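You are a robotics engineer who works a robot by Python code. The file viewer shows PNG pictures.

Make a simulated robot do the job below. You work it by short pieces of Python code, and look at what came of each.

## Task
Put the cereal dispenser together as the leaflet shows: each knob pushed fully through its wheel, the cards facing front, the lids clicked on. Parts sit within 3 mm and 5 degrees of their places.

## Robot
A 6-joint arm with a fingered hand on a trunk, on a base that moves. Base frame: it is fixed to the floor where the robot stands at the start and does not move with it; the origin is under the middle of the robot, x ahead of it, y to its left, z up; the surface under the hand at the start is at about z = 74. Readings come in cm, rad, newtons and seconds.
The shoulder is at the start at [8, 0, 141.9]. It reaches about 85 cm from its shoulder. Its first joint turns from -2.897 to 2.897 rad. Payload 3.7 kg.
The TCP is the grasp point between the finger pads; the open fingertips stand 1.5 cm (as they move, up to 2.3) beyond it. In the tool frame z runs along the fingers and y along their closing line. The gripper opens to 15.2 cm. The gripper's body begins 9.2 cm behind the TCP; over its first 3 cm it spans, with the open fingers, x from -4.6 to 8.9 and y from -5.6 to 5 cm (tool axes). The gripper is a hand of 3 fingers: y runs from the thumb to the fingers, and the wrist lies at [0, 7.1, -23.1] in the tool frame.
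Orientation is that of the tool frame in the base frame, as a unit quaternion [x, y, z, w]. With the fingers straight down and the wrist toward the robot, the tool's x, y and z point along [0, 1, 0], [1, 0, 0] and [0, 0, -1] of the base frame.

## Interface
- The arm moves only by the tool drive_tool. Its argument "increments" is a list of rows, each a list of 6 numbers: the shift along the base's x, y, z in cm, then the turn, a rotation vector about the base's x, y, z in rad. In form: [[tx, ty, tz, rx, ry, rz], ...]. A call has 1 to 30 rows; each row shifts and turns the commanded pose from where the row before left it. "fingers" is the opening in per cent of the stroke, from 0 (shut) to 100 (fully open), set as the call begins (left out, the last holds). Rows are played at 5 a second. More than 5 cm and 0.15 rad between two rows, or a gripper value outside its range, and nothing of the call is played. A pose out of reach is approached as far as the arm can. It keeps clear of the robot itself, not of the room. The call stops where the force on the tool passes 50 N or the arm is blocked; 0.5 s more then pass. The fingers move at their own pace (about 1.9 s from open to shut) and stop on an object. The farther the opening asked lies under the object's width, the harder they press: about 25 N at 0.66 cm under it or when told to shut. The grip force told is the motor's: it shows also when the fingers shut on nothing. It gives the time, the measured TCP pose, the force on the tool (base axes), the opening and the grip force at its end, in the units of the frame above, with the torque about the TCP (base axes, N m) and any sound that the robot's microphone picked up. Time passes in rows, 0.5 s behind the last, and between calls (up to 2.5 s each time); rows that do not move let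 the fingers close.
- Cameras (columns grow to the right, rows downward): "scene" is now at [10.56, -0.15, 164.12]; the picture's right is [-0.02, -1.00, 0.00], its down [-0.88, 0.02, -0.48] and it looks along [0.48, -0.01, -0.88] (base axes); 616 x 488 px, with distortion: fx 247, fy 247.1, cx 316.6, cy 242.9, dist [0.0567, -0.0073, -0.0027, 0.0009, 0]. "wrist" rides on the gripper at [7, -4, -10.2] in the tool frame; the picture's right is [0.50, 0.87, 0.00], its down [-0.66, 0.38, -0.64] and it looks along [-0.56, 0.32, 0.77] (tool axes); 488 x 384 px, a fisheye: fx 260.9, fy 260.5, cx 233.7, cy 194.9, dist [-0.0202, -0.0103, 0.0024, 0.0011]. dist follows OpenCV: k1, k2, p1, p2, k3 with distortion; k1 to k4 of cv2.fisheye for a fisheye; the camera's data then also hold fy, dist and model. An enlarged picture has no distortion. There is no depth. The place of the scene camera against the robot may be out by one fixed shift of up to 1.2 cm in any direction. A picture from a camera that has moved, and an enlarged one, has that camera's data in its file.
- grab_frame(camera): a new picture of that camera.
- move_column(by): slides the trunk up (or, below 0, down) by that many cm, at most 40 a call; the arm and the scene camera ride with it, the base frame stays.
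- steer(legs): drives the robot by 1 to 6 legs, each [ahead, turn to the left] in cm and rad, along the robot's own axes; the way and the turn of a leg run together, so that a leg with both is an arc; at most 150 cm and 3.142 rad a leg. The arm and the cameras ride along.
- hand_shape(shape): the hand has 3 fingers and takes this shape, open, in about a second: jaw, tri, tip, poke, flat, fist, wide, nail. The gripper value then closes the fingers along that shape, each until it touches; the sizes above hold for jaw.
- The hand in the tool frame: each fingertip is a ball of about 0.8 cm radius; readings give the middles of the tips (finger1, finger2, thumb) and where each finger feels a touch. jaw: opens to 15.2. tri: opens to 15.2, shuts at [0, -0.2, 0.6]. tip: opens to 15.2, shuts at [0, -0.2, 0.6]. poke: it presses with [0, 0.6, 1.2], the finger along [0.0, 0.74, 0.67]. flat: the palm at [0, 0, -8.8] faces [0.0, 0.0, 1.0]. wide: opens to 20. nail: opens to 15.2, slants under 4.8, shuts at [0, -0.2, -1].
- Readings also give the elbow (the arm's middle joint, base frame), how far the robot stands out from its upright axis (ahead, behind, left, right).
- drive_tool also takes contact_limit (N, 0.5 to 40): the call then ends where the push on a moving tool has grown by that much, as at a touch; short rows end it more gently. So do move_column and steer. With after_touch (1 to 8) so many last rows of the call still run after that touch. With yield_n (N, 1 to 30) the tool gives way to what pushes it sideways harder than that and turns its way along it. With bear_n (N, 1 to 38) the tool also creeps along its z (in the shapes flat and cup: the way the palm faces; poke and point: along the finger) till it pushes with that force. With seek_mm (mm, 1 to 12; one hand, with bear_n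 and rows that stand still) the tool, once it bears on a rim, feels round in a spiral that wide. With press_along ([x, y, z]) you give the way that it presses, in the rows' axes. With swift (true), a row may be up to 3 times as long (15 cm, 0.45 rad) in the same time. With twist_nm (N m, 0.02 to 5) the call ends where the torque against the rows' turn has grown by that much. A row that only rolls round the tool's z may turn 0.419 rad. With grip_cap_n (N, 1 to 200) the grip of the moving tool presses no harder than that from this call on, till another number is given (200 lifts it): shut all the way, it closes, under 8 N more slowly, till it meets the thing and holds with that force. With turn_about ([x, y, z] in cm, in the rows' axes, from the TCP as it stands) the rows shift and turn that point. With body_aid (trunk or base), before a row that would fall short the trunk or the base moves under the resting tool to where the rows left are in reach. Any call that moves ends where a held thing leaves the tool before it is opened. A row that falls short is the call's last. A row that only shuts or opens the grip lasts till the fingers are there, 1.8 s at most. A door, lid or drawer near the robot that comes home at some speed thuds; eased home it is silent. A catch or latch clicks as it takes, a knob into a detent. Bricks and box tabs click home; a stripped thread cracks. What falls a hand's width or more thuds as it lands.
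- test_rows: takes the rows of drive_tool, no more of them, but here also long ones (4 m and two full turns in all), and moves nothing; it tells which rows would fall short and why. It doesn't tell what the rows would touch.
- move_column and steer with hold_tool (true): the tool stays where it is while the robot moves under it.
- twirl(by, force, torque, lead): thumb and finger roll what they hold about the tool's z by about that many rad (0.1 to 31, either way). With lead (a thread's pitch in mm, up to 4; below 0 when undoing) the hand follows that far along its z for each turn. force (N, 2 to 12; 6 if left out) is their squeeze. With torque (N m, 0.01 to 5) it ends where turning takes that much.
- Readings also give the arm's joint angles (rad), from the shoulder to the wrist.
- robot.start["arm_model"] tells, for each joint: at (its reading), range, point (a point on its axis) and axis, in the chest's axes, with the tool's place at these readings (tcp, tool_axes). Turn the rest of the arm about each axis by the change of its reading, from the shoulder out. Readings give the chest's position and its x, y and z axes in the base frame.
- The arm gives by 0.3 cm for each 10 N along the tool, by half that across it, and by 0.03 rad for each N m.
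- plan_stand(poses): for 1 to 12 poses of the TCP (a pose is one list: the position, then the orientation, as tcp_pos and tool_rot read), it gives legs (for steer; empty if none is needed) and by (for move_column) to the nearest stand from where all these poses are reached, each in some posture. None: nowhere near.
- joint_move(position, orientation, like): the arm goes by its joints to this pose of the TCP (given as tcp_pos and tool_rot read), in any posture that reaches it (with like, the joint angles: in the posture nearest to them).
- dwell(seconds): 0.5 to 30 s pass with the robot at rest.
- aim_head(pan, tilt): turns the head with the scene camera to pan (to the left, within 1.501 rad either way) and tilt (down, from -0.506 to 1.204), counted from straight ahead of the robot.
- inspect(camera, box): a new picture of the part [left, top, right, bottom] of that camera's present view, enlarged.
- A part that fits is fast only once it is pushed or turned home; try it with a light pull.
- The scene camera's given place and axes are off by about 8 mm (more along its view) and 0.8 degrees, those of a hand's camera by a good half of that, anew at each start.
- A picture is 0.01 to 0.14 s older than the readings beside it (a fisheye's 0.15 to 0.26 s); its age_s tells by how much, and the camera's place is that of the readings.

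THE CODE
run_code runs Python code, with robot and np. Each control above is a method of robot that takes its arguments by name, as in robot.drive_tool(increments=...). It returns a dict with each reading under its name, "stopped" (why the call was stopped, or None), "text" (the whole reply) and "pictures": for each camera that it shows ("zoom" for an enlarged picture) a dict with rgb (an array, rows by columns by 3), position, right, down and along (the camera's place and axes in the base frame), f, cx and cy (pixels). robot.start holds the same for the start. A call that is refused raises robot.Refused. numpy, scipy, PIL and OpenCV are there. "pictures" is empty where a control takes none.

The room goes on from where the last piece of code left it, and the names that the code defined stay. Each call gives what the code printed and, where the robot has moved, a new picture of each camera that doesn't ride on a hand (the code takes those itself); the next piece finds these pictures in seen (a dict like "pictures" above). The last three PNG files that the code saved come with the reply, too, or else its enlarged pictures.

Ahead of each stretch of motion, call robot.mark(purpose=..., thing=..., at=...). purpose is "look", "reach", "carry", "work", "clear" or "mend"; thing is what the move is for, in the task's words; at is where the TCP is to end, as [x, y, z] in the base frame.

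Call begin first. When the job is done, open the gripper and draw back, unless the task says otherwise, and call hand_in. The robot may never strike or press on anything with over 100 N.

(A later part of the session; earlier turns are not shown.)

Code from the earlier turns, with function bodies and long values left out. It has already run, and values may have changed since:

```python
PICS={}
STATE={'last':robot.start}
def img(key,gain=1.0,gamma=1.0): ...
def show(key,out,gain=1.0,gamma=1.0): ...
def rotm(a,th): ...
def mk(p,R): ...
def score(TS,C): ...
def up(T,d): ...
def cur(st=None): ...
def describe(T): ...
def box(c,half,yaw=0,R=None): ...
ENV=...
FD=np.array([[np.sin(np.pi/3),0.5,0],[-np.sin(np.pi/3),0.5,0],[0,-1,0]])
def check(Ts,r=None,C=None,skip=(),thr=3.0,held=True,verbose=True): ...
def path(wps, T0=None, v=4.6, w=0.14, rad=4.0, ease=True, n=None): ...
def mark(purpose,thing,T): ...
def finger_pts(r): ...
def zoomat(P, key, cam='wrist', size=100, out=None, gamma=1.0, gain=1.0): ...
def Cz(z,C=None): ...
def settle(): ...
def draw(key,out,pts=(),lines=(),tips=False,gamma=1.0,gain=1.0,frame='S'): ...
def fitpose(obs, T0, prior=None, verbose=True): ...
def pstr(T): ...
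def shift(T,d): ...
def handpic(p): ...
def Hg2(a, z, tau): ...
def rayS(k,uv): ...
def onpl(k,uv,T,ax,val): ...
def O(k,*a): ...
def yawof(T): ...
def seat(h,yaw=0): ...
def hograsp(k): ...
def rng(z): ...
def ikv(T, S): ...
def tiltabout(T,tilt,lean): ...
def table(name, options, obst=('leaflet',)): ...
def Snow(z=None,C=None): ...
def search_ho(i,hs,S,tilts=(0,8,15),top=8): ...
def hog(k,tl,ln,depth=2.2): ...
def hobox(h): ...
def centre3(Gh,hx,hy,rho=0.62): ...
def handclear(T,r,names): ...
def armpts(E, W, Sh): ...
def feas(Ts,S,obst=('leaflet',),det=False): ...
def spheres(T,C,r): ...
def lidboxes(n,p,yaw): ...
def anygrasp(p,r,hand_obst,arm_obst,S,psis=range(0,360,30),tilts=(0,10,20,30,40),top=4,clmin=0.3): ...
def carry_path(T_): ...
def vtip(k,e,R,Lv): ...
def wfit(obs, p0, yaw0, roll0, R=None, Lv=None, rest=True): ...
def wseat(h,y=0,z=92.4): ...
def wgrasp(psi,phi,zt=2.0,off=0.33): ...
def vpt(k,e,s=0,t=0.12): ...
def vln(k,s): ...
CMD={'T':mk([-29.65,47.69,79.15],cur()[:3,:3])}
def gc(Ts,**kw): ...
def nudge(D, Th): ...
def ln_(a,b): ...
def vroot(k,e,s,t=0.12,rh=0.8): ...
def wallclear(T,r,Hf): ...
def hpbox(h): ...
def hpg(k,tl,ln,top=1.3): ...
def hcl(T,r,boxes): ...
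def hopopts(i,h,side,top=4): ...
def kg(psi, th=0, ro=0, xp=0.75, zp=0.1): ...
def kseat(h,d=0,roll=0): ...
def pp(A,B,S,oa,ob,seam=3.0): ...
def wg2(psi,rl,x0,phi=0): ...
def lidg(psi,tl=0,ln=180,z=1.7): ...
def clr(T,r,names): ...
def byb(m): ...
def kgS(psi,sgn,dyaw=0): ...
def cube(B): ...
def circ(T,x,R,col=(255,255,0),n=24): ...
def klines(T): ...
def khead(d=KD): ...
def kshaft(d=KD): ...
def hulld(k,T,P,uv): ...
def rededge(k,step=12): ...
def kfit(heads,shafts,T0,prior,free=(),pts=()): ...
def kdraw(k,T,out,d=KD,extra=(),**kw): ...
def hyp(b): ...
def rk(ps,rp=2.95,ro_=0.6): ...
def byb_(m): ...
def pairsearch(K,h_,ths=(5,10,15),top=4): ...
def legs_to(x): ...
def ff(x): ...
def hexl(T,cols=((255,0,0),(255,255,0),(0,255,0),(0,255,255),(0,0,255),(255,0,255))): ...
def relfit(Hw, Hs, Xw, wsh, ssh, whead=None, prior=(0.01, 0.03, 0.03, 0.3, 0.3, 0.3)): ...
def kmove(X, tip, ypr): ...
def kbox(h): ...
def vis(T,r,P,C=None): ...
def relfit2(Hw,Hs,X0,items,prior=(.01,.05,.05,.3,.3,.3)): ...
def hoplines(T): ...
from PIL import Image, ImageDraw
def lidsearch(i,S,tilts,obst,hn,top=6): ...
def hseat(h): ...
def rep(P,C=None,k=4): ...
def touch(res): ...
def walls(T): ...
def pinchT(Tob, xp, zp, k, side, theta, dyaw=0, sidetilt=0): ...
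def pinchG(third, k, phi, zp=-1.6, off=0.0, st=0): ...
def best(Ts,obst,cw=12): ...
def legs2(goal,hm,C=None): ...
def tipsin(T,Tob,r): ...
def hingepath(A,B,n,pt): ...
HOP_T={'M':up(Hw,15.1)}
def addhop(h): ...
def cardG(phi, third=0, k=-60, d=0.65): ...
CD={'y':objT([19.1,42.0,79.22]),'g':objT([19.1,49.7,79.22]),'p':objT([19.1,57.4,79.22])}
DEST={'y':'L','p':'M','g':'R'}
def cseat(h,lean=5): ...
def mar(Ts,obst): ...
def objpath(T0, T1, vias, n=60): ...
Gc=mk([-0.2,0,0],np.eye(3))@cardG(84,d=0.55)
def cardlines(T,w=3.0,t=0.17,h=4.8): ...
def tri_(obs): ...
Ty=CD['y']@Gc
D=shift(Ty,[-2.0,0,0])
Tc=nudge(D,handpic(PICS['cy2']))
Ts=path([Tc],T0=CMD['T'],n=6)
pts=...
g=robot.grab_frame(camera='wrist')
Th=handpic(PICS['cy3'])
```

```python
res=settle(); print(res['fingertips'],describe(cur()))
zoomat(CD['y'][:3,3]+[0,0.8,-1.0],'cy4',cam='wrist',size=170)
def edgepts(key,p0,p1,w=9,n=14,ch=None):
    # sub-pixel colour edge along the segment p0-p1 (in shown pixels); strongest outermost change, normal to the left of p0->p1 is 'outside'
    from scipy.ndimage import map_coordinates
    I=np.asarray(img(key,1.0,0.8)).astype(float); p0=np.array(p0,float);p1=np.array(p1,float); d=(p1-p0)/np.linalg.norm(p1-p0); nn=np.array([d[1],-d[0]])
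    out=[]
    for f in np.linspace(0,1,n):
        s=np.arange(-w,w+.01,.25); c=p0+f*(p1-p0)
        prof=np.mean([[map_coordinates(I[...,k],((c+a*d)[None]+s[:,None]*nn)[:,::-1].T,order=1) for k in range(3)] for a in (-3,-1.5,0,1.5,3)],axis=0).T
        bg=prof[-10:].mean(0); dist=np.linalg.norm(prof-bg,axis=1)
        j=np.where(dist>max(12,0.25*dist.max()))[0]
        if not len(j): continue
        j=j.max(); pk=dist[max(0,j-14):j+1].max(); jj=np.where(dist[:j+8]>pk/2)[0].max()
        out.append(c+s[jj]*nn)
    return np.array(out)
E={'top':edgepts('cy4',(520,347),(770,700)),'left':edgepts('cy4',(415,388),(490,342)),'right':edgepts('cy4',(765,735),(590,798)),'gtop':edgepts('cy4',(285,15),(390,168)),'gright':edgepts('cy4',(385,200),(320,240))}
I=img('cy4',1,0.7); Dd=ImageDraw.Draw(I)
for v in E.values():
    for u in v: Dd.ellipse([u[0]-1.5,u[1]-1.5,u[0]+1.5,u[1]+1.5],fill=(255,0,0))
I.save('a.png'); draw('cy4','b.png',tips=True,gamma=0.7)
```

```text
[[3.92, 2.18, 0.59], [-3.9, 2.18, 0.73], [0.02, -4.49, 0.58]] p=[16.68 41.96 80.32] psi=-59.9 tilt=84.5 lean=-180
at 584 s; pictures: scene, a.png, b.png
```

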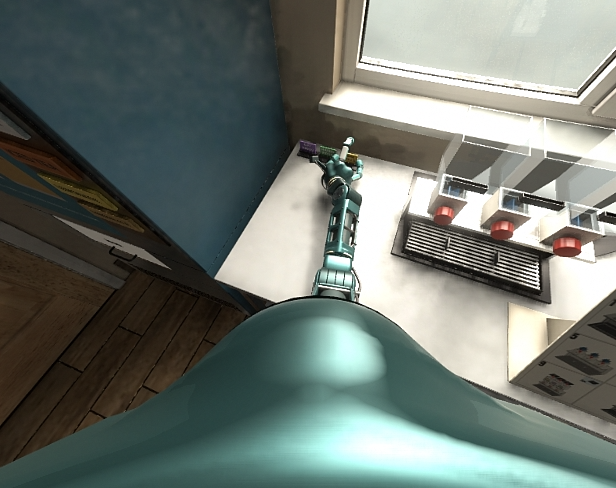

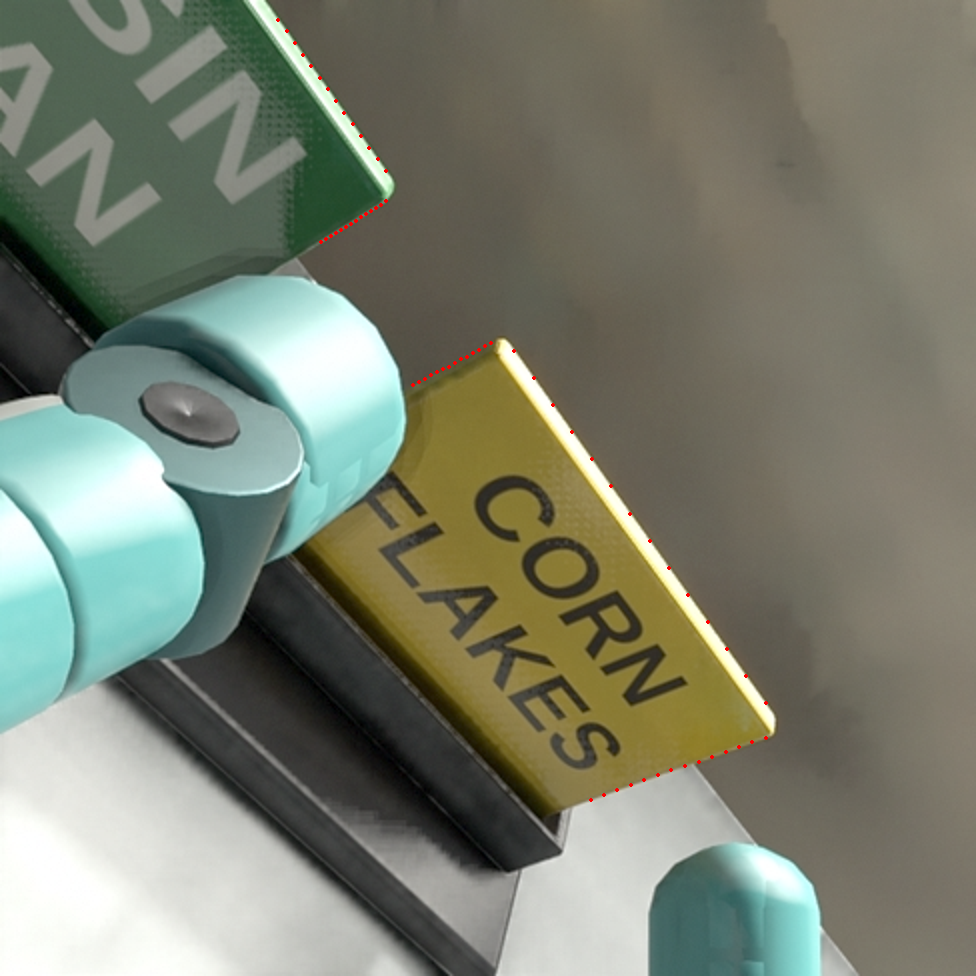

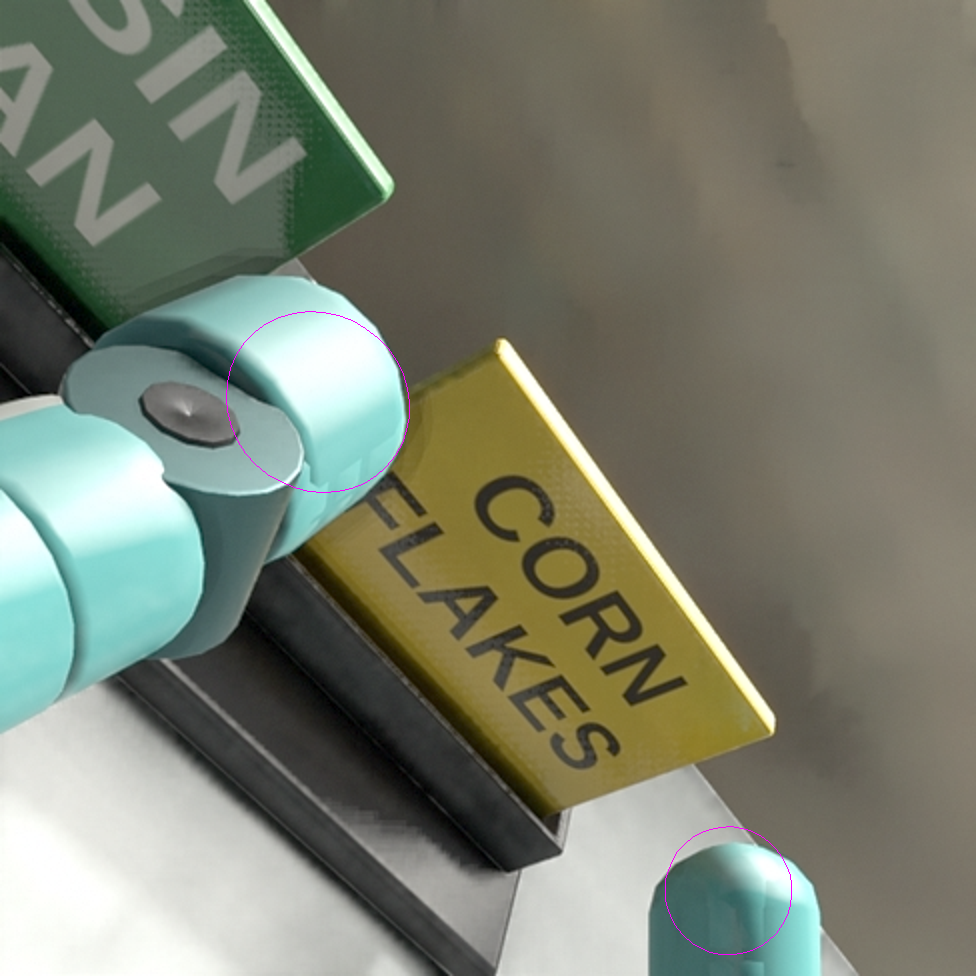

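```python
def cardobs(key,E,W=6.0,t=0.11,e=0.02):
    w=W/2-e; m={'top':ln_([t,w,-e],[t,-w,-e]),'left':ln_([t,w,0],[t,w,-3]),'right':ln_([-t,-w,0],[-t,-w,-3]),'bottom':None}
    return [(key,u,m[n]) for n in ('top','left','right') if n in E for u in E[n]]
Th=handpic(PICS['cy4']); print(describe(Th))
for W in (5.9,6.0,6.1):
    Tf=fitpose(cardobs('cy4',E,W),CD['y'],[.02,.05,.02,2,2,2],verbose=False); print(W,pstr(Tf),tipsin(Th,Tf,4.5))
    print('    green right edge y',np.mean([onpl('cy4',u,Tf,0,-0.11)[1] for u in E['gright']]).round(2),' top z',np.mean([onpl('cy4',u,Tf,0,0.11)[2] for u in E['gtop']]).round(2))
# widths from the scene views
E2={'top':edgepts('cds2',(490,376),(750,438)),'left':edgepts('cds2',(475,515),(476,392)),'right':edgepts('cds2',(761,460),(755,555))}
E3={'top':edgepts('cds',(515,419),(760,490)),'left':edgepts('cds',(500,520),(502,435)),'right':edgepts('cds',(769,508),(763,590))}
for k,Ex in (('cds2',E2),('cds',E3)):
    l=np.mean([onpl(k,u,CD['g'],0,0.0) for u in Ex['left']],0); r_=np.mean([onpl(k,u,CD['g'],0,0.0) for u in Ex['right']],0); print(k,l.round(2),r_.round(2),(l-r_)[1].round(3), rayS(k,(600,450))[1].round(3))
```

```text
p=[16.73 42.01 80.38] psi=-60.0 tilt=84.4 lean=-180
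5.9 p=[18.6  42.22 79.28] yaw=0.09 pitch=-0.69 roll=0.09 [array([-0.77, -0.23,  5.53]), array([-1.5 , -4.1 , -1.19]), array([-1.52,  3.69, -1.16])]
    green right edge y 4.59  top z -0.02
6.0 p=[18.8  42.12 79.19] yaw=0.10 pitch=-0.69 roll=0.10 [array([-0.97, -0.12,  5.62]), array([-1.7 , -3.99, -1.1 ]), array([-1.71,  3.8 , -1.07])]
    green right edge y 4.66  top z -0.02
6.1 p=[19.   42.01 79.1 ] yaw=0.11 pitch=-0.69 roll=0.10 [array([-1.16, -0.01,  5.72]), array([-1.89, -3.88, -1.  ]), array([-1.91,  3.91, -0.98])]
    green right edge y 4.74  top z -0.02
cds2 [ 0.    3.09 -1.79] [ 0.   -3.05 -1.29] 6.138 [ 0.717  0.237 -0.656]
cds [ 0.   3.1 -2.1] [ 0.   -3.02 -1.81] 6.124 [ 0.579  0.195 -0.792]
at 584 s; pictures: none, as the robot has not moved
```

```python
CD['y']=mk([18.95,42.04,79.12],np.eye(3)); CD['g']=mk([18.95,49.77,79.12],np.eye(3)); CD['p']=mk([18.95,57.5,79.12],np.eye(3))
Gc=mk([-0.22,0,0],np.eye(3))@cardG(84.5,d=0.5)
D=shift(CD['y']@Gc,[0,-0.02,0])
Tc=nudge(D,Th)
T1_=shift(Tc,[-1.0,0,0])
mark('reach','yellow card (CORN FLAKES)',D)
res=gc([T1_,shift(Tc,[-0.55,0,0]),shift(Tc,[-0.2,0,0]),Tc],hold=3,contact_limit=2.5)
print(touch(res))
zoomat(CD['y'][:3,3]+[0,0.3,-1.0],'cy5',cam='wrist',size=190); show('cy5','a.png',gamma=0.7)
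draw('cy5','b.png',lines=cardlines(CD['y'],h=4.6)+cardlines(CD['g'],h=4.6),tips=True,gamma=0.7)
print(describe(handpic(PICS['cy5'])),describe(D))
zoomat([18,42,78.5],'cds4',cam='scene',size=50); show('cds4','c.png',gamma=0.8)
```

```text
t=585.5 p=[18.39 42.   80.72] psi=-60.0 tilt=84.6 lean=180 F=[-0.1 -0.4  0.2] M=[ 0.   -0.01  0.01] w=7.4 g=0.0 stop=None
   q [0.195, 0.56, 0.0, 1.047, 0.759, -0.625, 0.365] base [-58.1  24.1 116.1] 22.2 tips [[3.92, 2.18, 0.59], [-3.9, 2.18, 0.73], [0.02, -4.49, 0.58]] ['mean force: [0.11, 0.53, 0.26]', "joints allow a turn about the tool's z of: [1.396, -2.443]", 'stops so far: 3']
   meas-cmd [-0.06 -0.03 -0.11] [ 0.16 -0.21 -0.23]
no touch
p=[18.36 41.94 80.72] psi=-60.0 tilt=84.5 lean=180 p=[18.33 42.02 80.77] psi=-60.0 tilt=84.5 lean=180
at 586 s; pictures: scene, a.png, b.png, c.png
```

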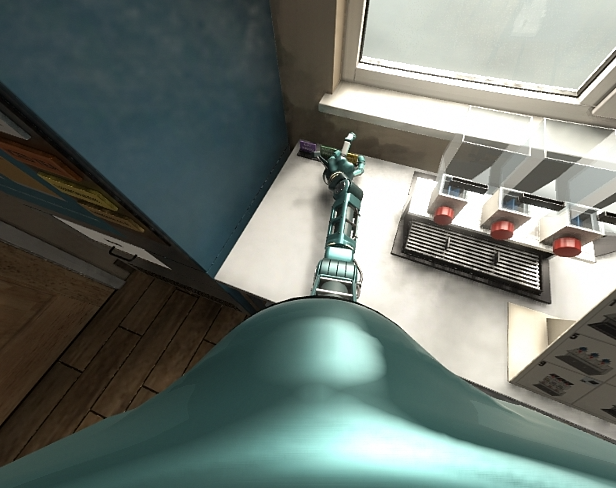

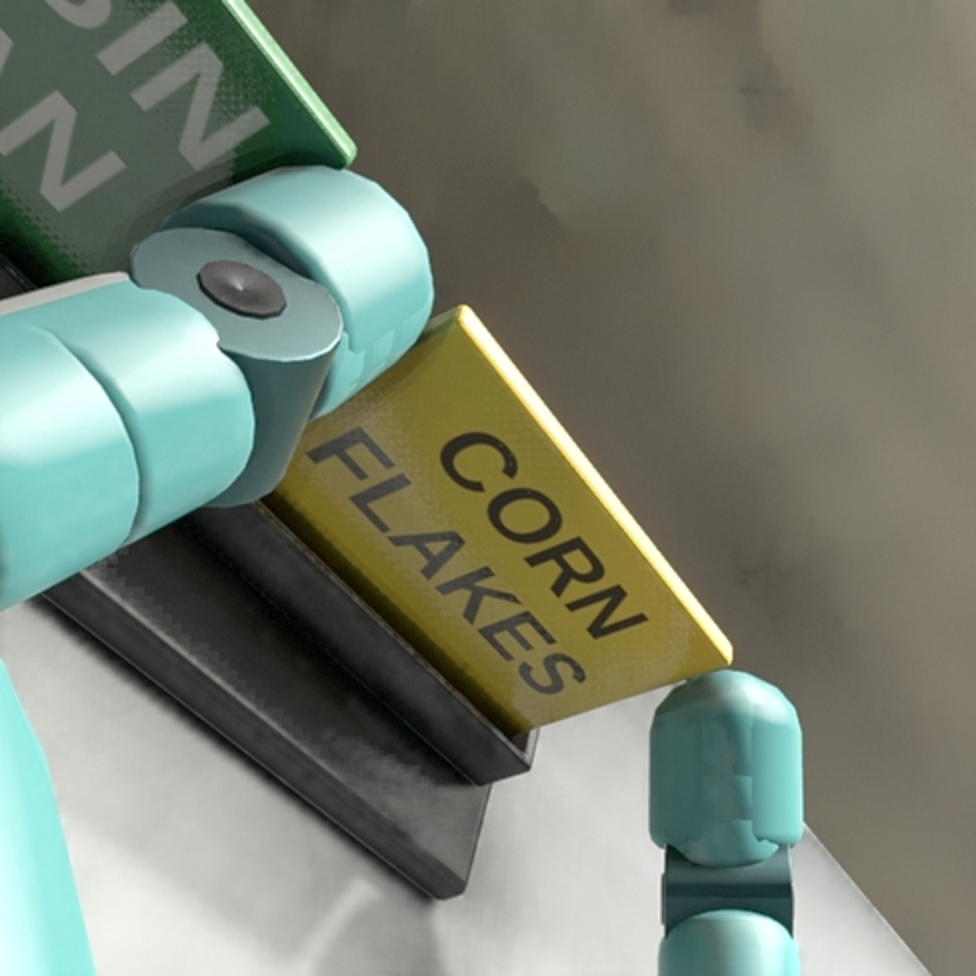

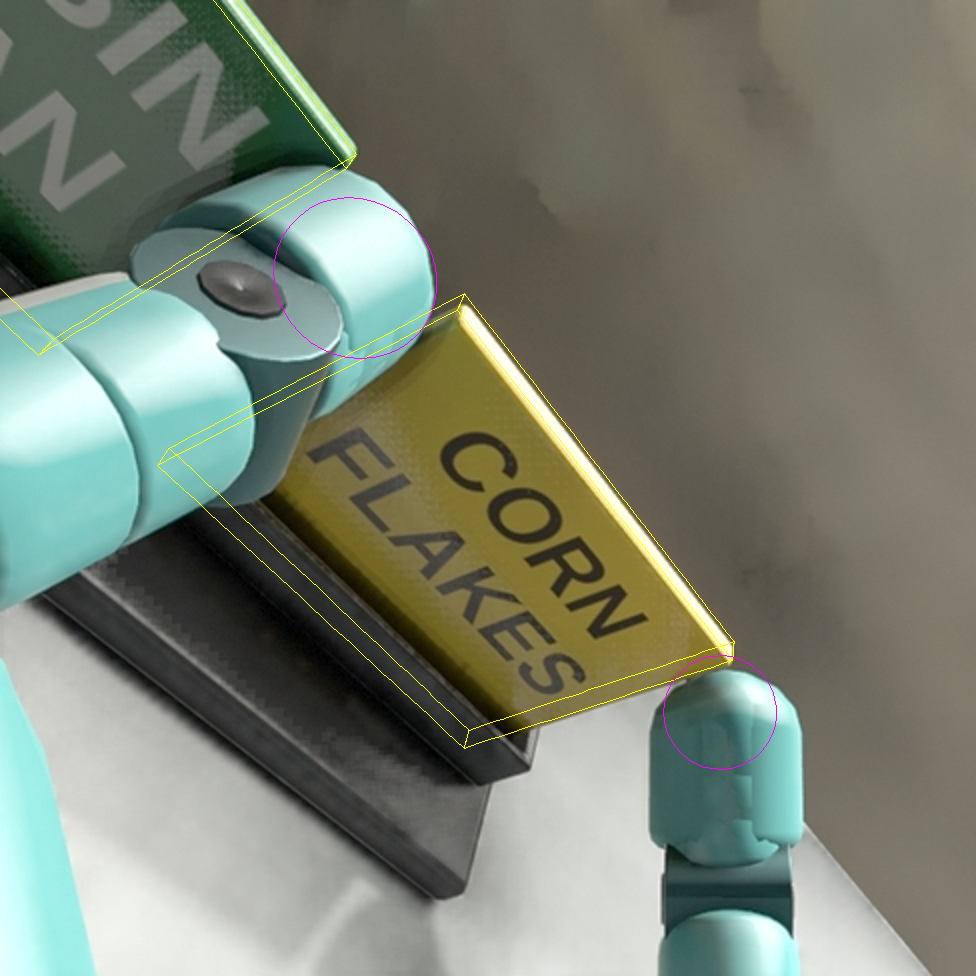

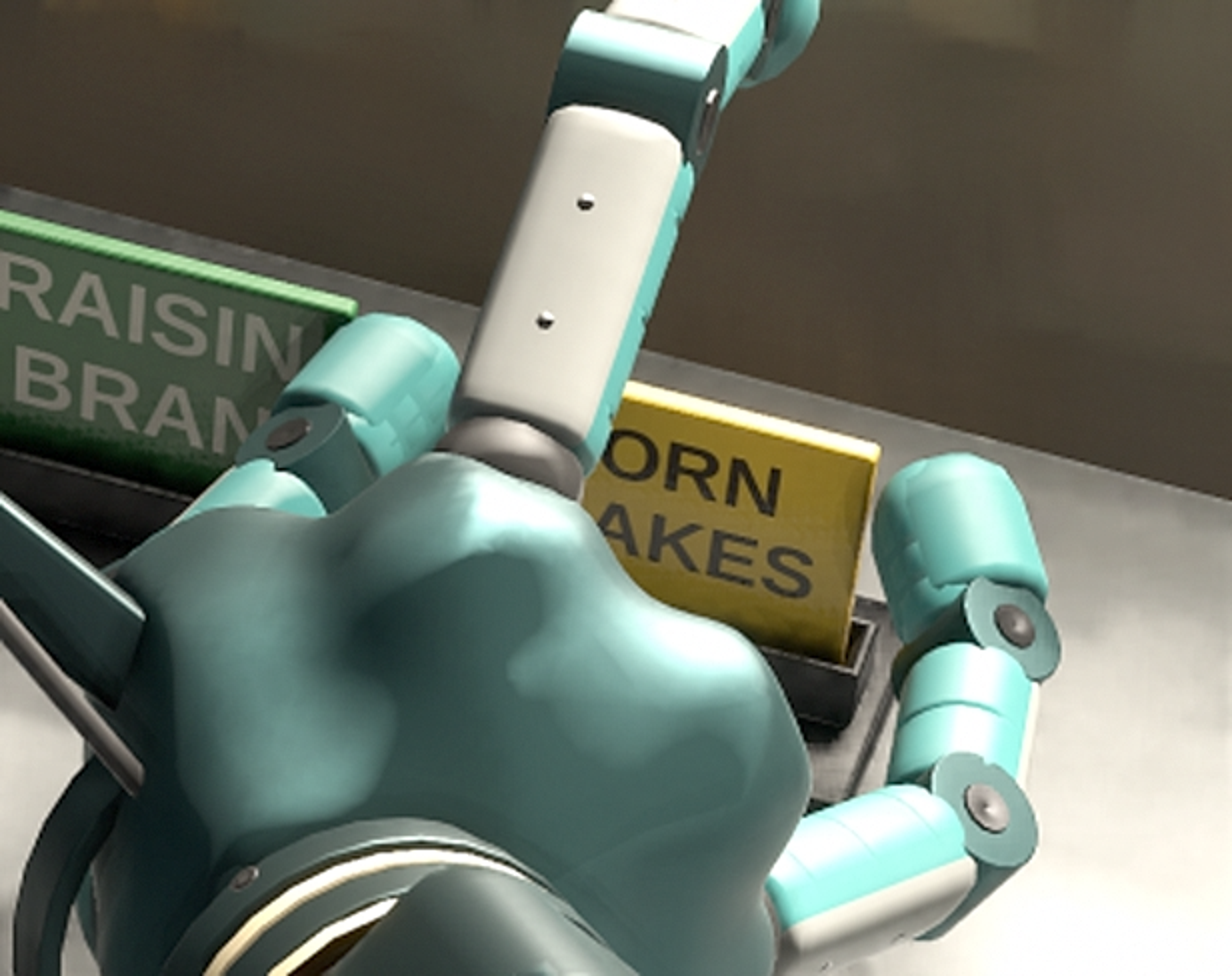

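```python
E5={'top':edgepts('cy5',(478,317),(725,635)),'left':edgepts('cy5',(437,317),(456,307),n=6),'right':edgepts('cy5',(680,686),(550,723))}
Th=handpic(PICS['cy5'])
for W in (6.0,6.06):
    Tf=fitpose(cardobs('cy5',E5,W),CD['y'],[.02,.05,.02,2,2,2],verbose=False); print(W,pstr(Tf),tipsin(Th,Tf,4.5))
print(tri_([('cy5',(731,659)),('cds4',(878,450))]))
def balls(k,out,T,r,gamma=0.8,lines=()):
    Ls=list(lines)
    for d in FD:
        c=(T@[*(d*r+[0,0,0.6]),1])[:3]; t,_=rayS(k,(400,400)); n=(c-t)/np.linalg.norm(c-t); e1=np.cross(n,[0,0,1.]); e1/=np.linalg.norm(e1); e2=np.cross(n,e1)
        Q=[c+0.8*(np.cos(a)*e1+np.sin(a)*e2) for a in np.linspace(0,2*np.pi,25)]; Ls+=[(Q[i],Q[i+1],(255,0,255)) for i in range(24)]
    draw(k,out,lines=Ls,gamma=gamma)
balls('cds4','a.png',Th,4.5,lines=cardlines(Tf,t=0.14,h=4.6))
```

```text
6.0 p=[18.49 42.18 79.37] yaw=0.33 pitch=-3.11 roll=0.27 [array([ 1.2 , -0.21,  5.72]), array([ 0.16, -4.16, -0.92]), array([ 0.23,  3.63, -0.99])]
6.06 p=[18.59 42.12 79.31] yaw=0.34 pitch=-3.11 roll=0.27 [array([ 1.11, -0.15,  5.78]), array([ 0.06, -4.09, -0.86]), array([ 0.14,  3.7 , -0.93])]
(array([19.02, 38.92, 79.08]), [0.09, 0.09])
at 586 s; pictures: a.png
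```

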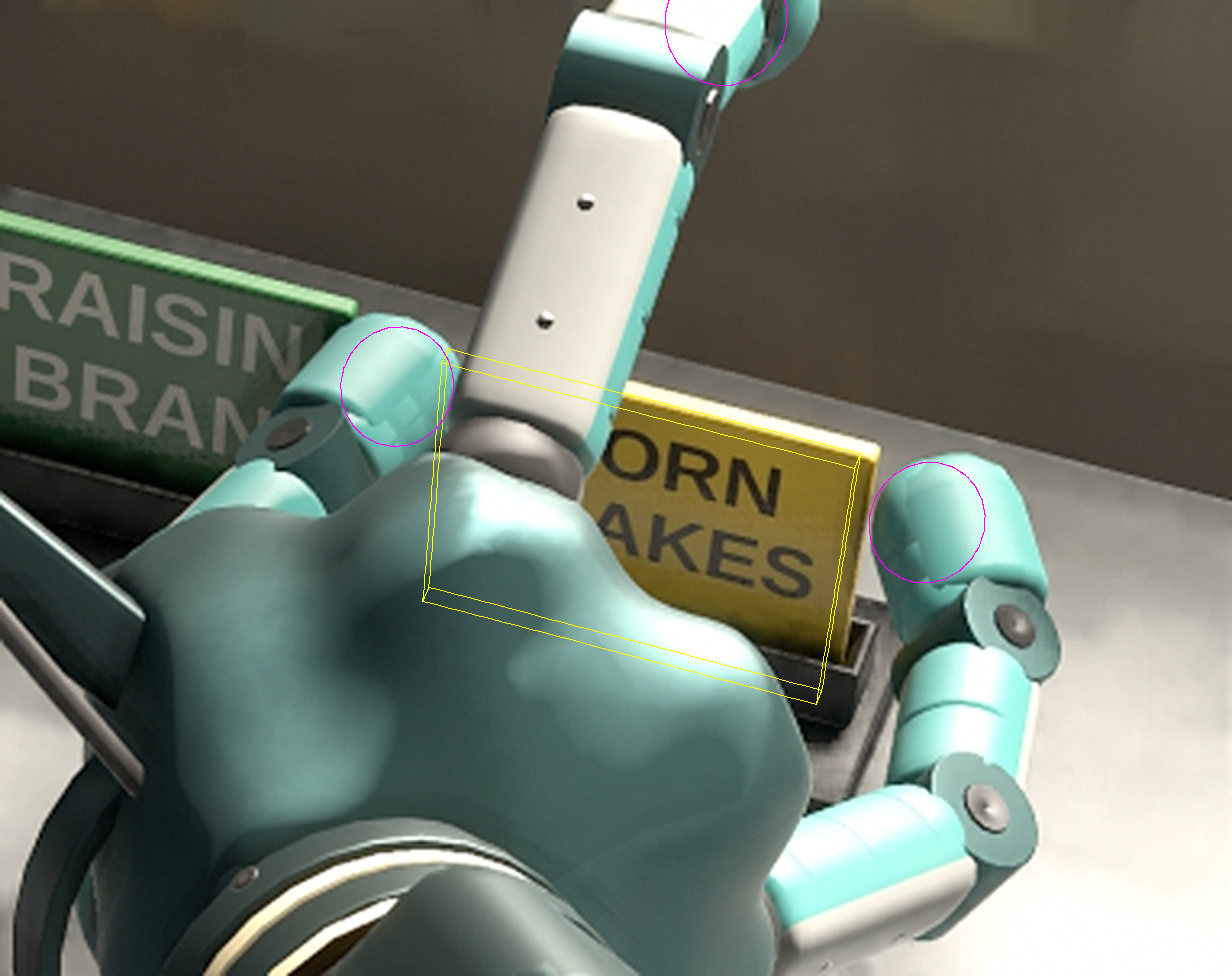

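```python
b_,e=tri_([('cy5',(727,726)),('cds4',(931,512))]); c_,e2=tri_([('cy5',(731,657)),('cds4',(878,450))])
print(b_,e,c_,e2,'ball-corner',b_-c_, (Th@[*(FD[1]*4.5+[0,0,.6]),1])[:3].round(2))
Tf=fitpose(cardobs('cy5',E5,6.03),CD['y'],[.005,.005,.005,2,2,2]); print(tipsin(Th,Tf,4.5))
Tf4=fitpose(cardobs('cy4',E,6.03),CD['y'],[.005,.005,.005,2,2,2],verbose=False); print(pstr(Tf4),tipsin(Th,Tf4,4.5))
```

```text
[18.72 38.   78.52] [0.09, 0.09] [19.05 38.93 79.07] [0.08, 0.08] ball-corner [-0.33 -0.93 -0.55] [18.73 38.03 78.44]
fit p=[18.72 42.09 79.24] yaw=0.08 pitch=-0.31 roll=0.20 res [0.2, 0.4, 0.1, 0.3, 0.2, 0.1, 0.1, 0.0, 0.0, 0.3, 0.2, 0.2, 0.3, 0.6, 6.8, 1.2, 1.4, 1.1, 1.3, 1.7, 1.6, 4.8, 11.2, 2.1, 1.9, 1.9, 2.0, 1.8, 1.9, 1.4, 1.5, 1.3, 1.1, 1.1] sd deg [0.2  0.27 0.26] cm [0.04 0.02 0.03]
[array([ 0.69, -0.12,  5.9 ]), array([-0.01, -4.06, -0.79]), array([ 0.03,  3.73, -0.84])]
p=[18.89 42.08 79.15] yaw=0.03 pitch=-0.10 roll=0.09 [array([ 0.51, -0.12,  5.99]), array([-0.16, -4.05, -0.7 ]), array([-0.13,  3.75, -0.75])]
at 586 s; pictures: none, as the robot has not moved
```

```python
res=gc([CMD['T']]*20,fingers=0,grip_cap_n=10)
print(touch(res))
zoomat(CD['y'][:3,3]+[0,0.3,-1.0],'cy6',cam='wrist',size=190); draw('cy6','a.png',lines=cardlines(CD['y'],h=4.6),tips=True,gamma=0.7)
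zoomat([18,42,78.5],'cds5',cam='scene',size=50); show('cds5','c.png',gamma=0.8)
```

```text
t=589.5 p=[18.38 42.   80.7 ] psi=-60.0 tilt=84.6 lean=180 F=[0.1 0.  0.7] M=[-0.01  0.01  0.03] w=2.85 g=0.0 stop=stopped in row 17: the held thing left the tool; the commanded pose is now the measured one
   q [0.195, 0.56, 0.0, 1.047, 0.759, -0.625, 0.365] base [-58.1  24.1 116.1] 22.2 tips [[0.25, 0.28, 0.61], [-2.27, 1.27, 0.64], [0.03, -2.87, 0.55]] ['mean force: [-0.12, 0.32, 0.1]', "joints allow a turn about the tool's z of: [1.396, -2.443]", 'stops so far: 3', 'stopped in row 17: the held thing left the tool; the commanded pose is now the measured one']
   meas-cmd [-0.07 -0.02 -0.13] [ 0.16 -0.21 -0.23]
no touch
at 590 s; pictures: scene, a.png, c.png
```

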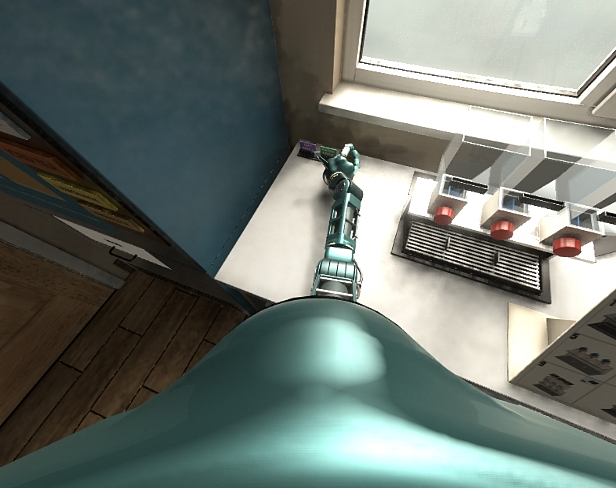

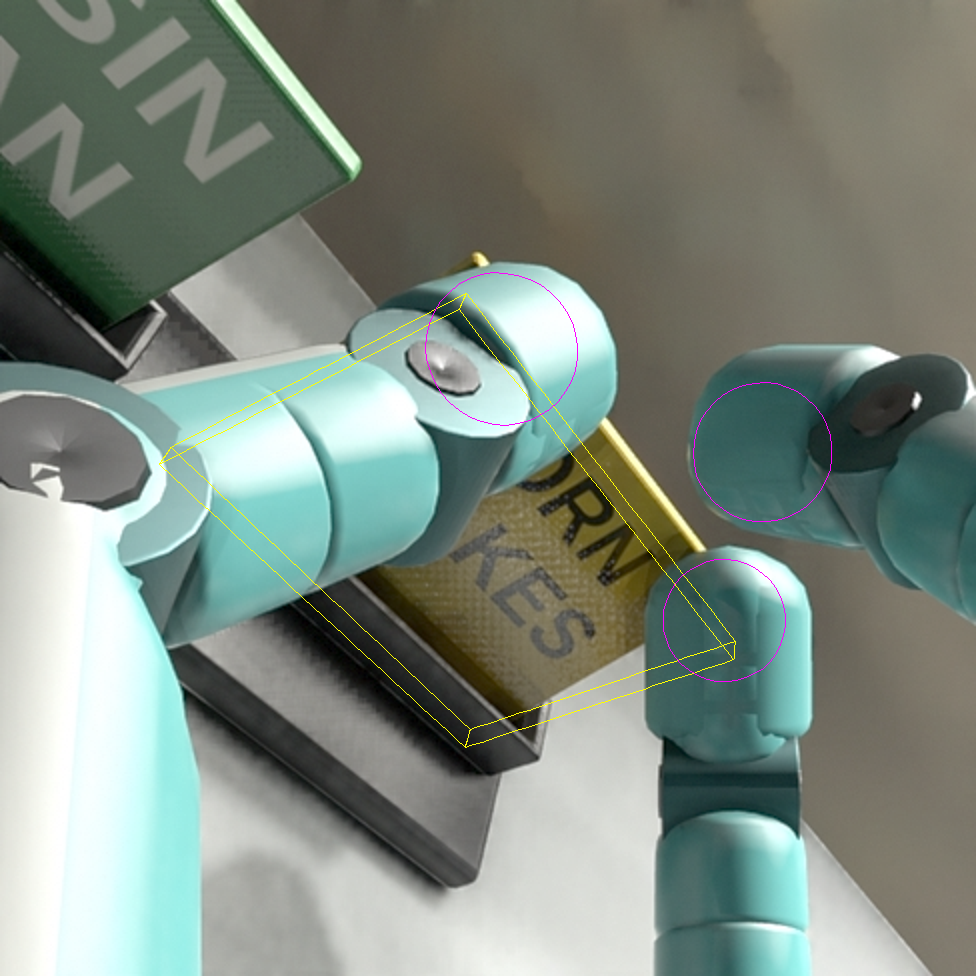

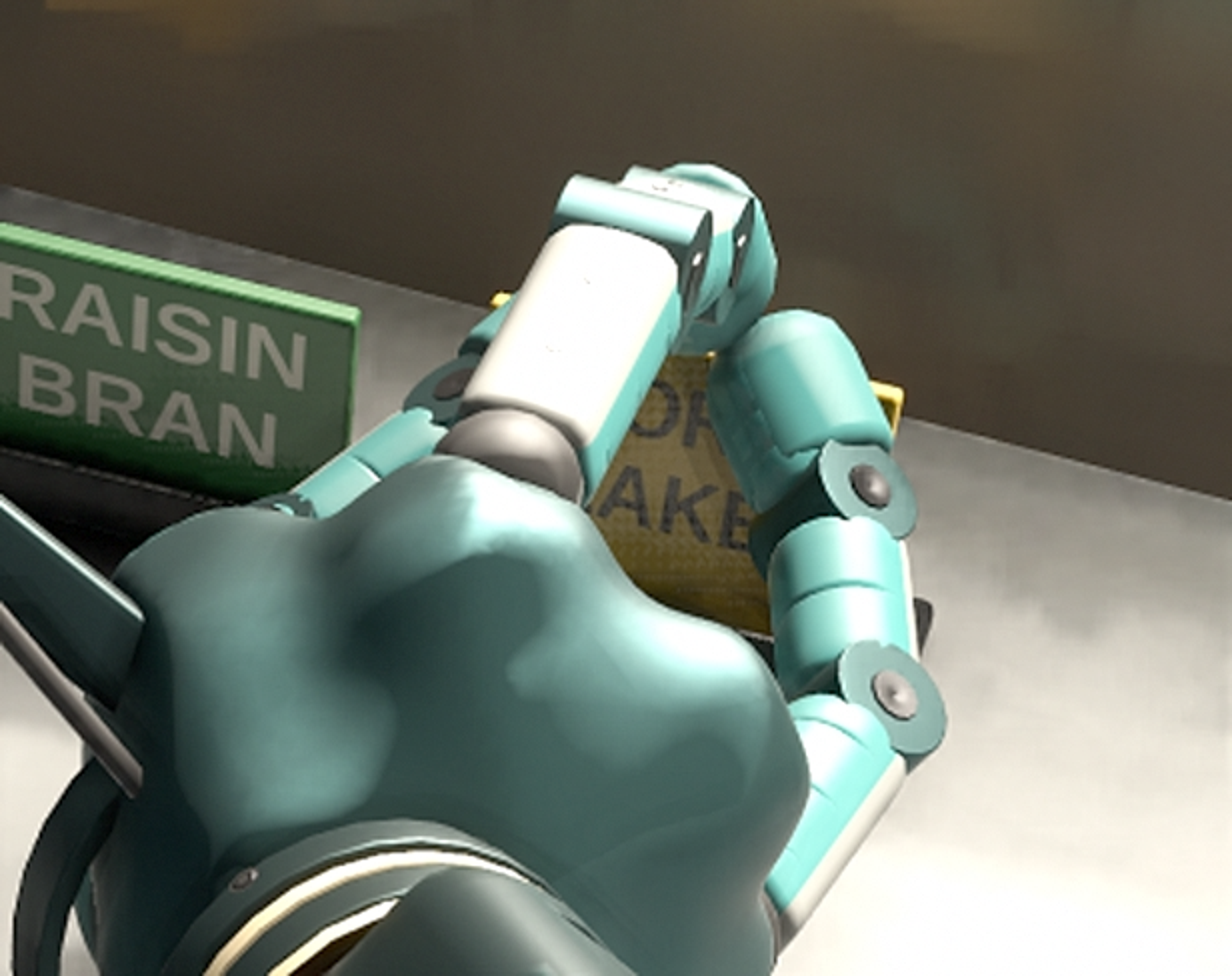

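```python
zoomat([19.5,42.2,78.0],'cy7',cam='wrist',size=190); show('cy7','a.png',gamma=0.7)
zoomat([19,42,78.5],'cds6',cam='scene',size=50); show('cds6','b.png',gamma=0.8)
```

```text
at 590 s; pictures: a.png, b.png
```

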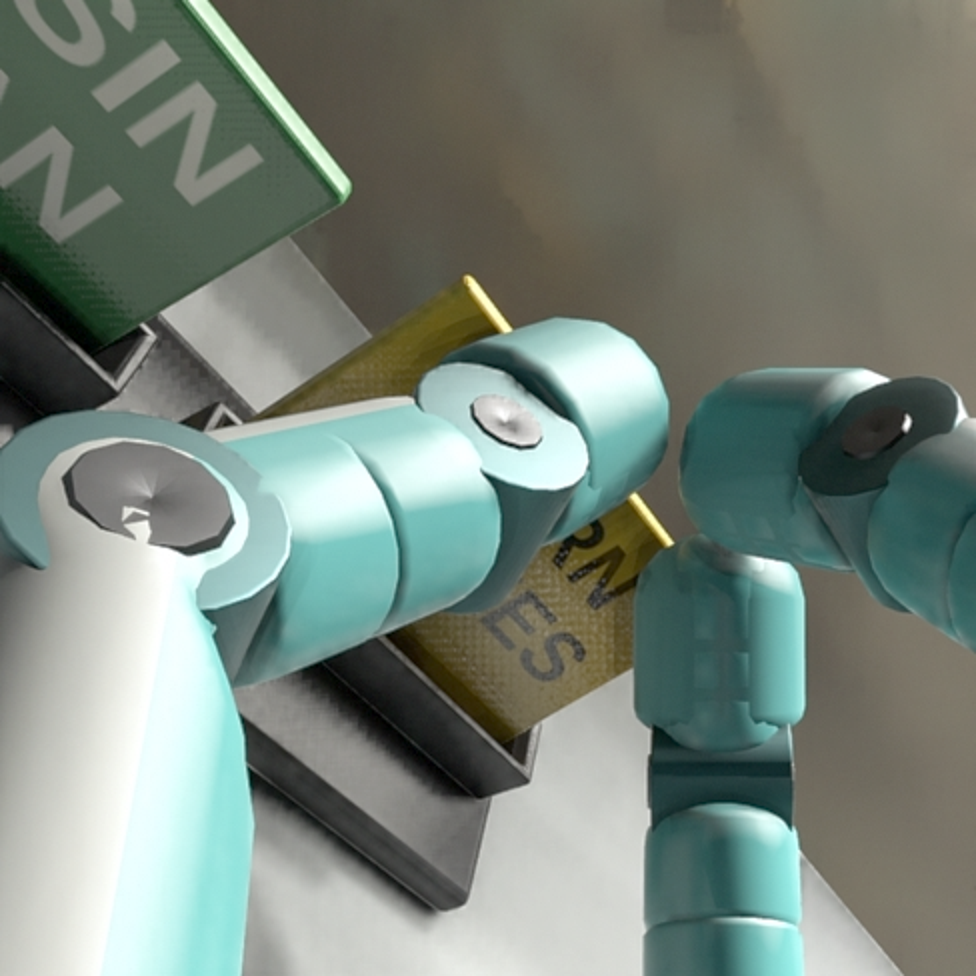

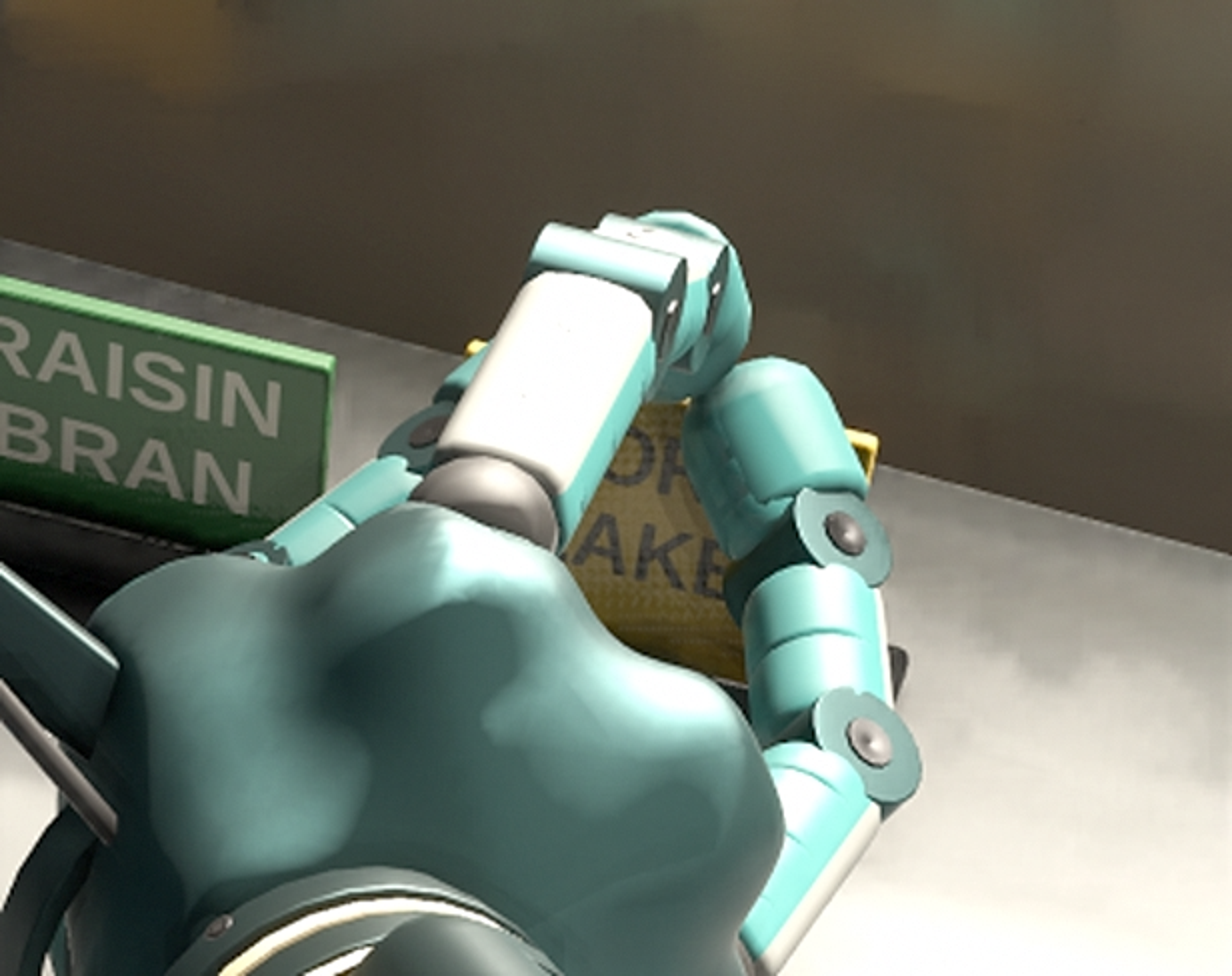

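```python
print('yl',tri_([('cy7',(468,279)),('cds6',(471,345))]),'gr',tri_([('cy7',(349,189)),('cds6',(334,361))]))
X=tri_([('cy7',(468,279)),('cds6',(471,345))])[0]
print('yr',onpl('cds6',(877,438),np.eye(4),2,X[2]))
for r_ in (4.5,4.2,0.8): print(np.round(finger_pts(r_),2).tolist())
Ry=lambda deg: mk([0,0,0],rotm(np.array([0,1.,0]),np.radians(deg)))
def cseat(h,lean=5,H=4.6): return HOP_T[h]@mk([-5.79,0,-8.75],np.eye(3))@Ry(-lean)@mk([0,0,H],np.eye(3))
names=[n for n in ENV if n not in ('cy','cg','cp')]
for tl in (84,90,96,102):
    for h in 'LMR':
        T=cseat(h,4)@cardG(tl,d=0.6)
        best=max((round(min(check([t],r=4.2,C=Cz(z),verbose=False)[0] for t in (T,up(T,2.5),shift(T,[-3,0,0]))),2),z) for z in range(126,148,3))
        print('B',tl,h,best,{k[0]:v[:2] for k,v in check([T,shift(T,[-3,0,0])],r=4.2,C=Cz(best[1]),verbose=False)[2].items()})
for k in (180,-60,60):
    for c in 'ygp':
        T=CD[c]@cardG(25,third=180,k=k,d=1.0)
        best=max((round(min(score(t,Cz(z))[0] for t in (T,up(T,4))),2),z) for z in range(96,148,3))
        T2=cseat(DEST[c],13)@cardG(25,third=180,k=k,d=1.0); T3=cseat(DEST[c],13)@cardG(54,third=180,k=k,d=1.0)
        b2=max((round(min(score(t,Cz(z))[0] for t in (T2,up(T2,3))),2),z) for z in range(120,148,3)); b3=max((round(min(score(t,Cz(z))[0] for t in (T3,up(T3,3))),2),z) for z in range(120,148,3))
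        print('A',k,c,best,clr(T,4.5,names),'| place',b2,clr(T2,4.2,names),b3,clr(T3,4.2,names))
```

```text
yl (array([20.44, 44.93, 78.83]), [0.04, 0.04]) gr (array([19.4 , 46.63, 78.9 ]), [0.03, 0.03])
yr [20.69 39.02 78.83]
[[4.5, 0.58, 0.82], [4.99, -0.25, 0.9], [5.48, -1.08, 0.95], [5.76, -2.14, 0.95], [6.04, -3.2, 0.95], [6.32, -4.25, 1.1], [5.41, -5.83, 1.1], [4.51, -7.42, 1.15], [3.6, -9.0, 1.3]]
[[4.2, 0.58, 0.82], [4.73, -0.24, 0.9], [5.26, -1.07, 0.95], [5.59, -2.12, 0.95], [5.92, -3.17, 0.95], [6.25, -4.22, 1.1], [5.37, -5.81, 1.1], [4.48, -7.41, 1.15], [3.6, -9.0, 1.3]]
[[0.8, 0.58, 0.82], [1.55, -0.01, 0.9], [2.3, -0.6, 0.95], [3.2, -1.47, 0.95], [4.1, -2.33, 0.95], [5.0, -3.2, 1.1], [4.53, -5.13, 1.1], [4.07, -7.07, 1.15], [3.6, -9.0, 1.3]]
B 84 L (np.float64(0.47), 147) {'TM': (2.69, 'fing1'), 'TL': (0.02, 'fing2'), 'CL': (1.54, 'fing2')}
B 84 M (np.float64(0.31), 147) {'TM': (0.01, 'fing2'), 'CM': (1.55, 'fing1'), 'TR': (2.67, 'fing1'), 'TL': (2.48, 'fing2')}
B 84 R (np.float64(0.21), 141) {'leaflet': (1.73, 'body'), 'TM': (2.58, 'fing2'), 'TR': (0.02, 'fing2'), 'CR': (1.54, 'fing2')}
B 90 L (np.float64(0.46), 147) {'TM': (2.67, 'fing1'), 'TL': (0.02, 'fing2'), 'CL': (1.45, 'fing2')}
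B 90 M (np.float64(0.34), 147) {'TM': (0.01, 'fing2'), 'CM': (1.46, 'fing1'), 'TR': (2.65, 'fing1'), 'TL': (2.46, 'fing2')}
B 90 R (np.float64(0.2), 138) {'leaflet': (0.41, 'body'), 'TM': (2.56, 'fing2'), 'TR': (0.02, 'fing2'), 'CR': (1.45, 'fing2')}
B 96 L (np.float64(0.47), 147) {'TM': (2.65, 'fing1'), 'TL': (0.02, 'fing2'), 'CL': (1.36, 'fing2')}
B 96 M (np.float64(0.36), 147) {'TM': (0.01, 'fing2'), 'CM': (1.38, 'fing1'), 'TR': (2.63, 'fing1'), 'TL': (2.41, 'fing2')}
B 96 R (np.float64(0.2), 135) {'leaflet': (-0.91, 'body'), 'TM': (2.54, 'fing2'), 'TR': (0.02, 'fing2'), 'CR': (1.36, 'fing2')}
B 102 L (np.float64(0.48), 147) {'TM': (2.63, 'fing1'), 'TL': (0.02, 'fing2'), 'CL': (1.28, 'fing2')}
B 102 M (np.float64(0.35), 144) {'TM': (0.01, 'fing2'), 'CM': (1.29, 'fing1'), 'TR': (2.6, 'fing1'), 'TL': (2.35, 'fing2')}
B 102 R (np.float64(0.21), 132) {'leaflet': (-1.32, 'body'), 'TM': (2.48, 'fing2'), 'TR': (0.02, 'fing2'), 'CR': (1.28, 'fing2')}
A 180 y (np.float64(-0.59), 105) {'table': (0.45, 'fing2', 0), 'cards': (1.48, 'fing0', 0)} | place (np.float64(-0.26), 147) {'TL': (0.54, 'fing0', 0), 'CL': (1.24, 'fing0', 0)} (np.float64(0.4), 147) {'TL': (0.55, 'fing0', 0), 'CL': (1.23, 'fing0', 0)}
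A 180 g (np.float64(-0.81), 105) {'table': (0.45, 'fing2', 0), 'cards': (1.48, 'fing0', 0)} | place (np.float64(0.11), 147) {'TR': (0.54, 'fing0', 0), 'CR': (1.24, 'fing0', 0)} (np.float64(0.49), 147) {'leaflet': (0.1, 'fing2', 7), 'TR': (0.55, 'fing0', 0), 'CR': (1.23, 'fing1', 0)}
A 180 p (np.float64(-1.11), 105) {'table': (0.45, 'fing2', 0), 'cards': (1.48, 'fing0', 0)} | place (np.float64(-0.14), 147) {'TM': (0.53, 'fing0', 0), 'CM': (1.25, 'fing1', 0)} (np.float64(0.38), 147) {'TM': (0.54, 'fing0', 0), 'CM': (1.24, 'fing1', 0)}
A -60 y (np.float64(0.22), 99) {'table': (0.45, 'fing0', 0), 'cards': (1.48, 'fing1', 0)} | place (np.float64(0.44), 147) {'TL': (0.54, 'fing1', 0), 'CL': (1.24, 'fing2', 0)} (np.float64(0.28), 135) {'TL': (0.55, 'fing1', 0), 'CL': (1.23, 'fing1', 0)}
A -60 g (np.float64(-0.17), 99) {'table': (0.45, 'fing0', 0), 'cards': (1.48, 'fing1', 0)} | place (np.float64(0.36), 120) {'TR': (0.54, 'fing1', 0), 'CR': (1.24, 'fing1', 0)} (np.float64(0.42), 120) {'leaflet': (0.1, 'fing0', 7), 'TR': (0.55, 'fing1', 0), 'CR': (1.23, 'fing2', 0)}
A -60 p (np.float64(-0.57), 99) {'table': (0.45, 'fing0', 0), 'cards': (1.48, 'fing1', 0)} | place (np.float64(0.45), 141) {'TM': (0.53, 'fing1', 0), 'CM': (1.25, 'fing2', 0)} (np.float64(0.42), 132) {'TM': (0.54, 'fing1', 0), 'CM': (1.24, 'fing2', 0)}
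A 60 y (np.float64(0.54), 99) {'table': (0.45, 'fing1', 0), 'cards': (1.48, 'fing0', 0)} | place (np.float64(0.43), 147) {'TL': (0.54, 'fing2', 0), 'CL': (1.24, 'fing0', 0)} (np.float64(0.5), 138) {'TL': (0.55, 'fing2', 0), 'CL': (1.23, 'fing0', 0)}
A 60 g (np.float64(0.37), 99) {'table': (0.45, 'fing1', 0), 'cards': (1.48, 'fing0', 0)} | place (np.float64(0.23), 144) {'TR': (0.54, 'fing2', 0), 'CR': (1.24, 'fing0', 0)} (np.float64(0.29), 120) {'leaflet': (0.1, 'fing1', 7), 'TR': (0.55, 'fing2', 0), 'CR': (1.23, 'fing0', 0)}
A 60 p (np.float64(0.1), 99) {'table': (0.45, 'fing1', 0), 'cards': (1.48, 'fing0', 0)} | place (np.float64(0.29), 147) {'TM': (0.53, 'fing2', 0), 'CM': (1.25, 'fing0', 0)} (np.float64(0.41), 120) {'TM': (0.54, 'fing2', 0), 'CM': (1.24, 'fing0', 0)}
at 590 s; pictures: none, as the robot has not moved
```

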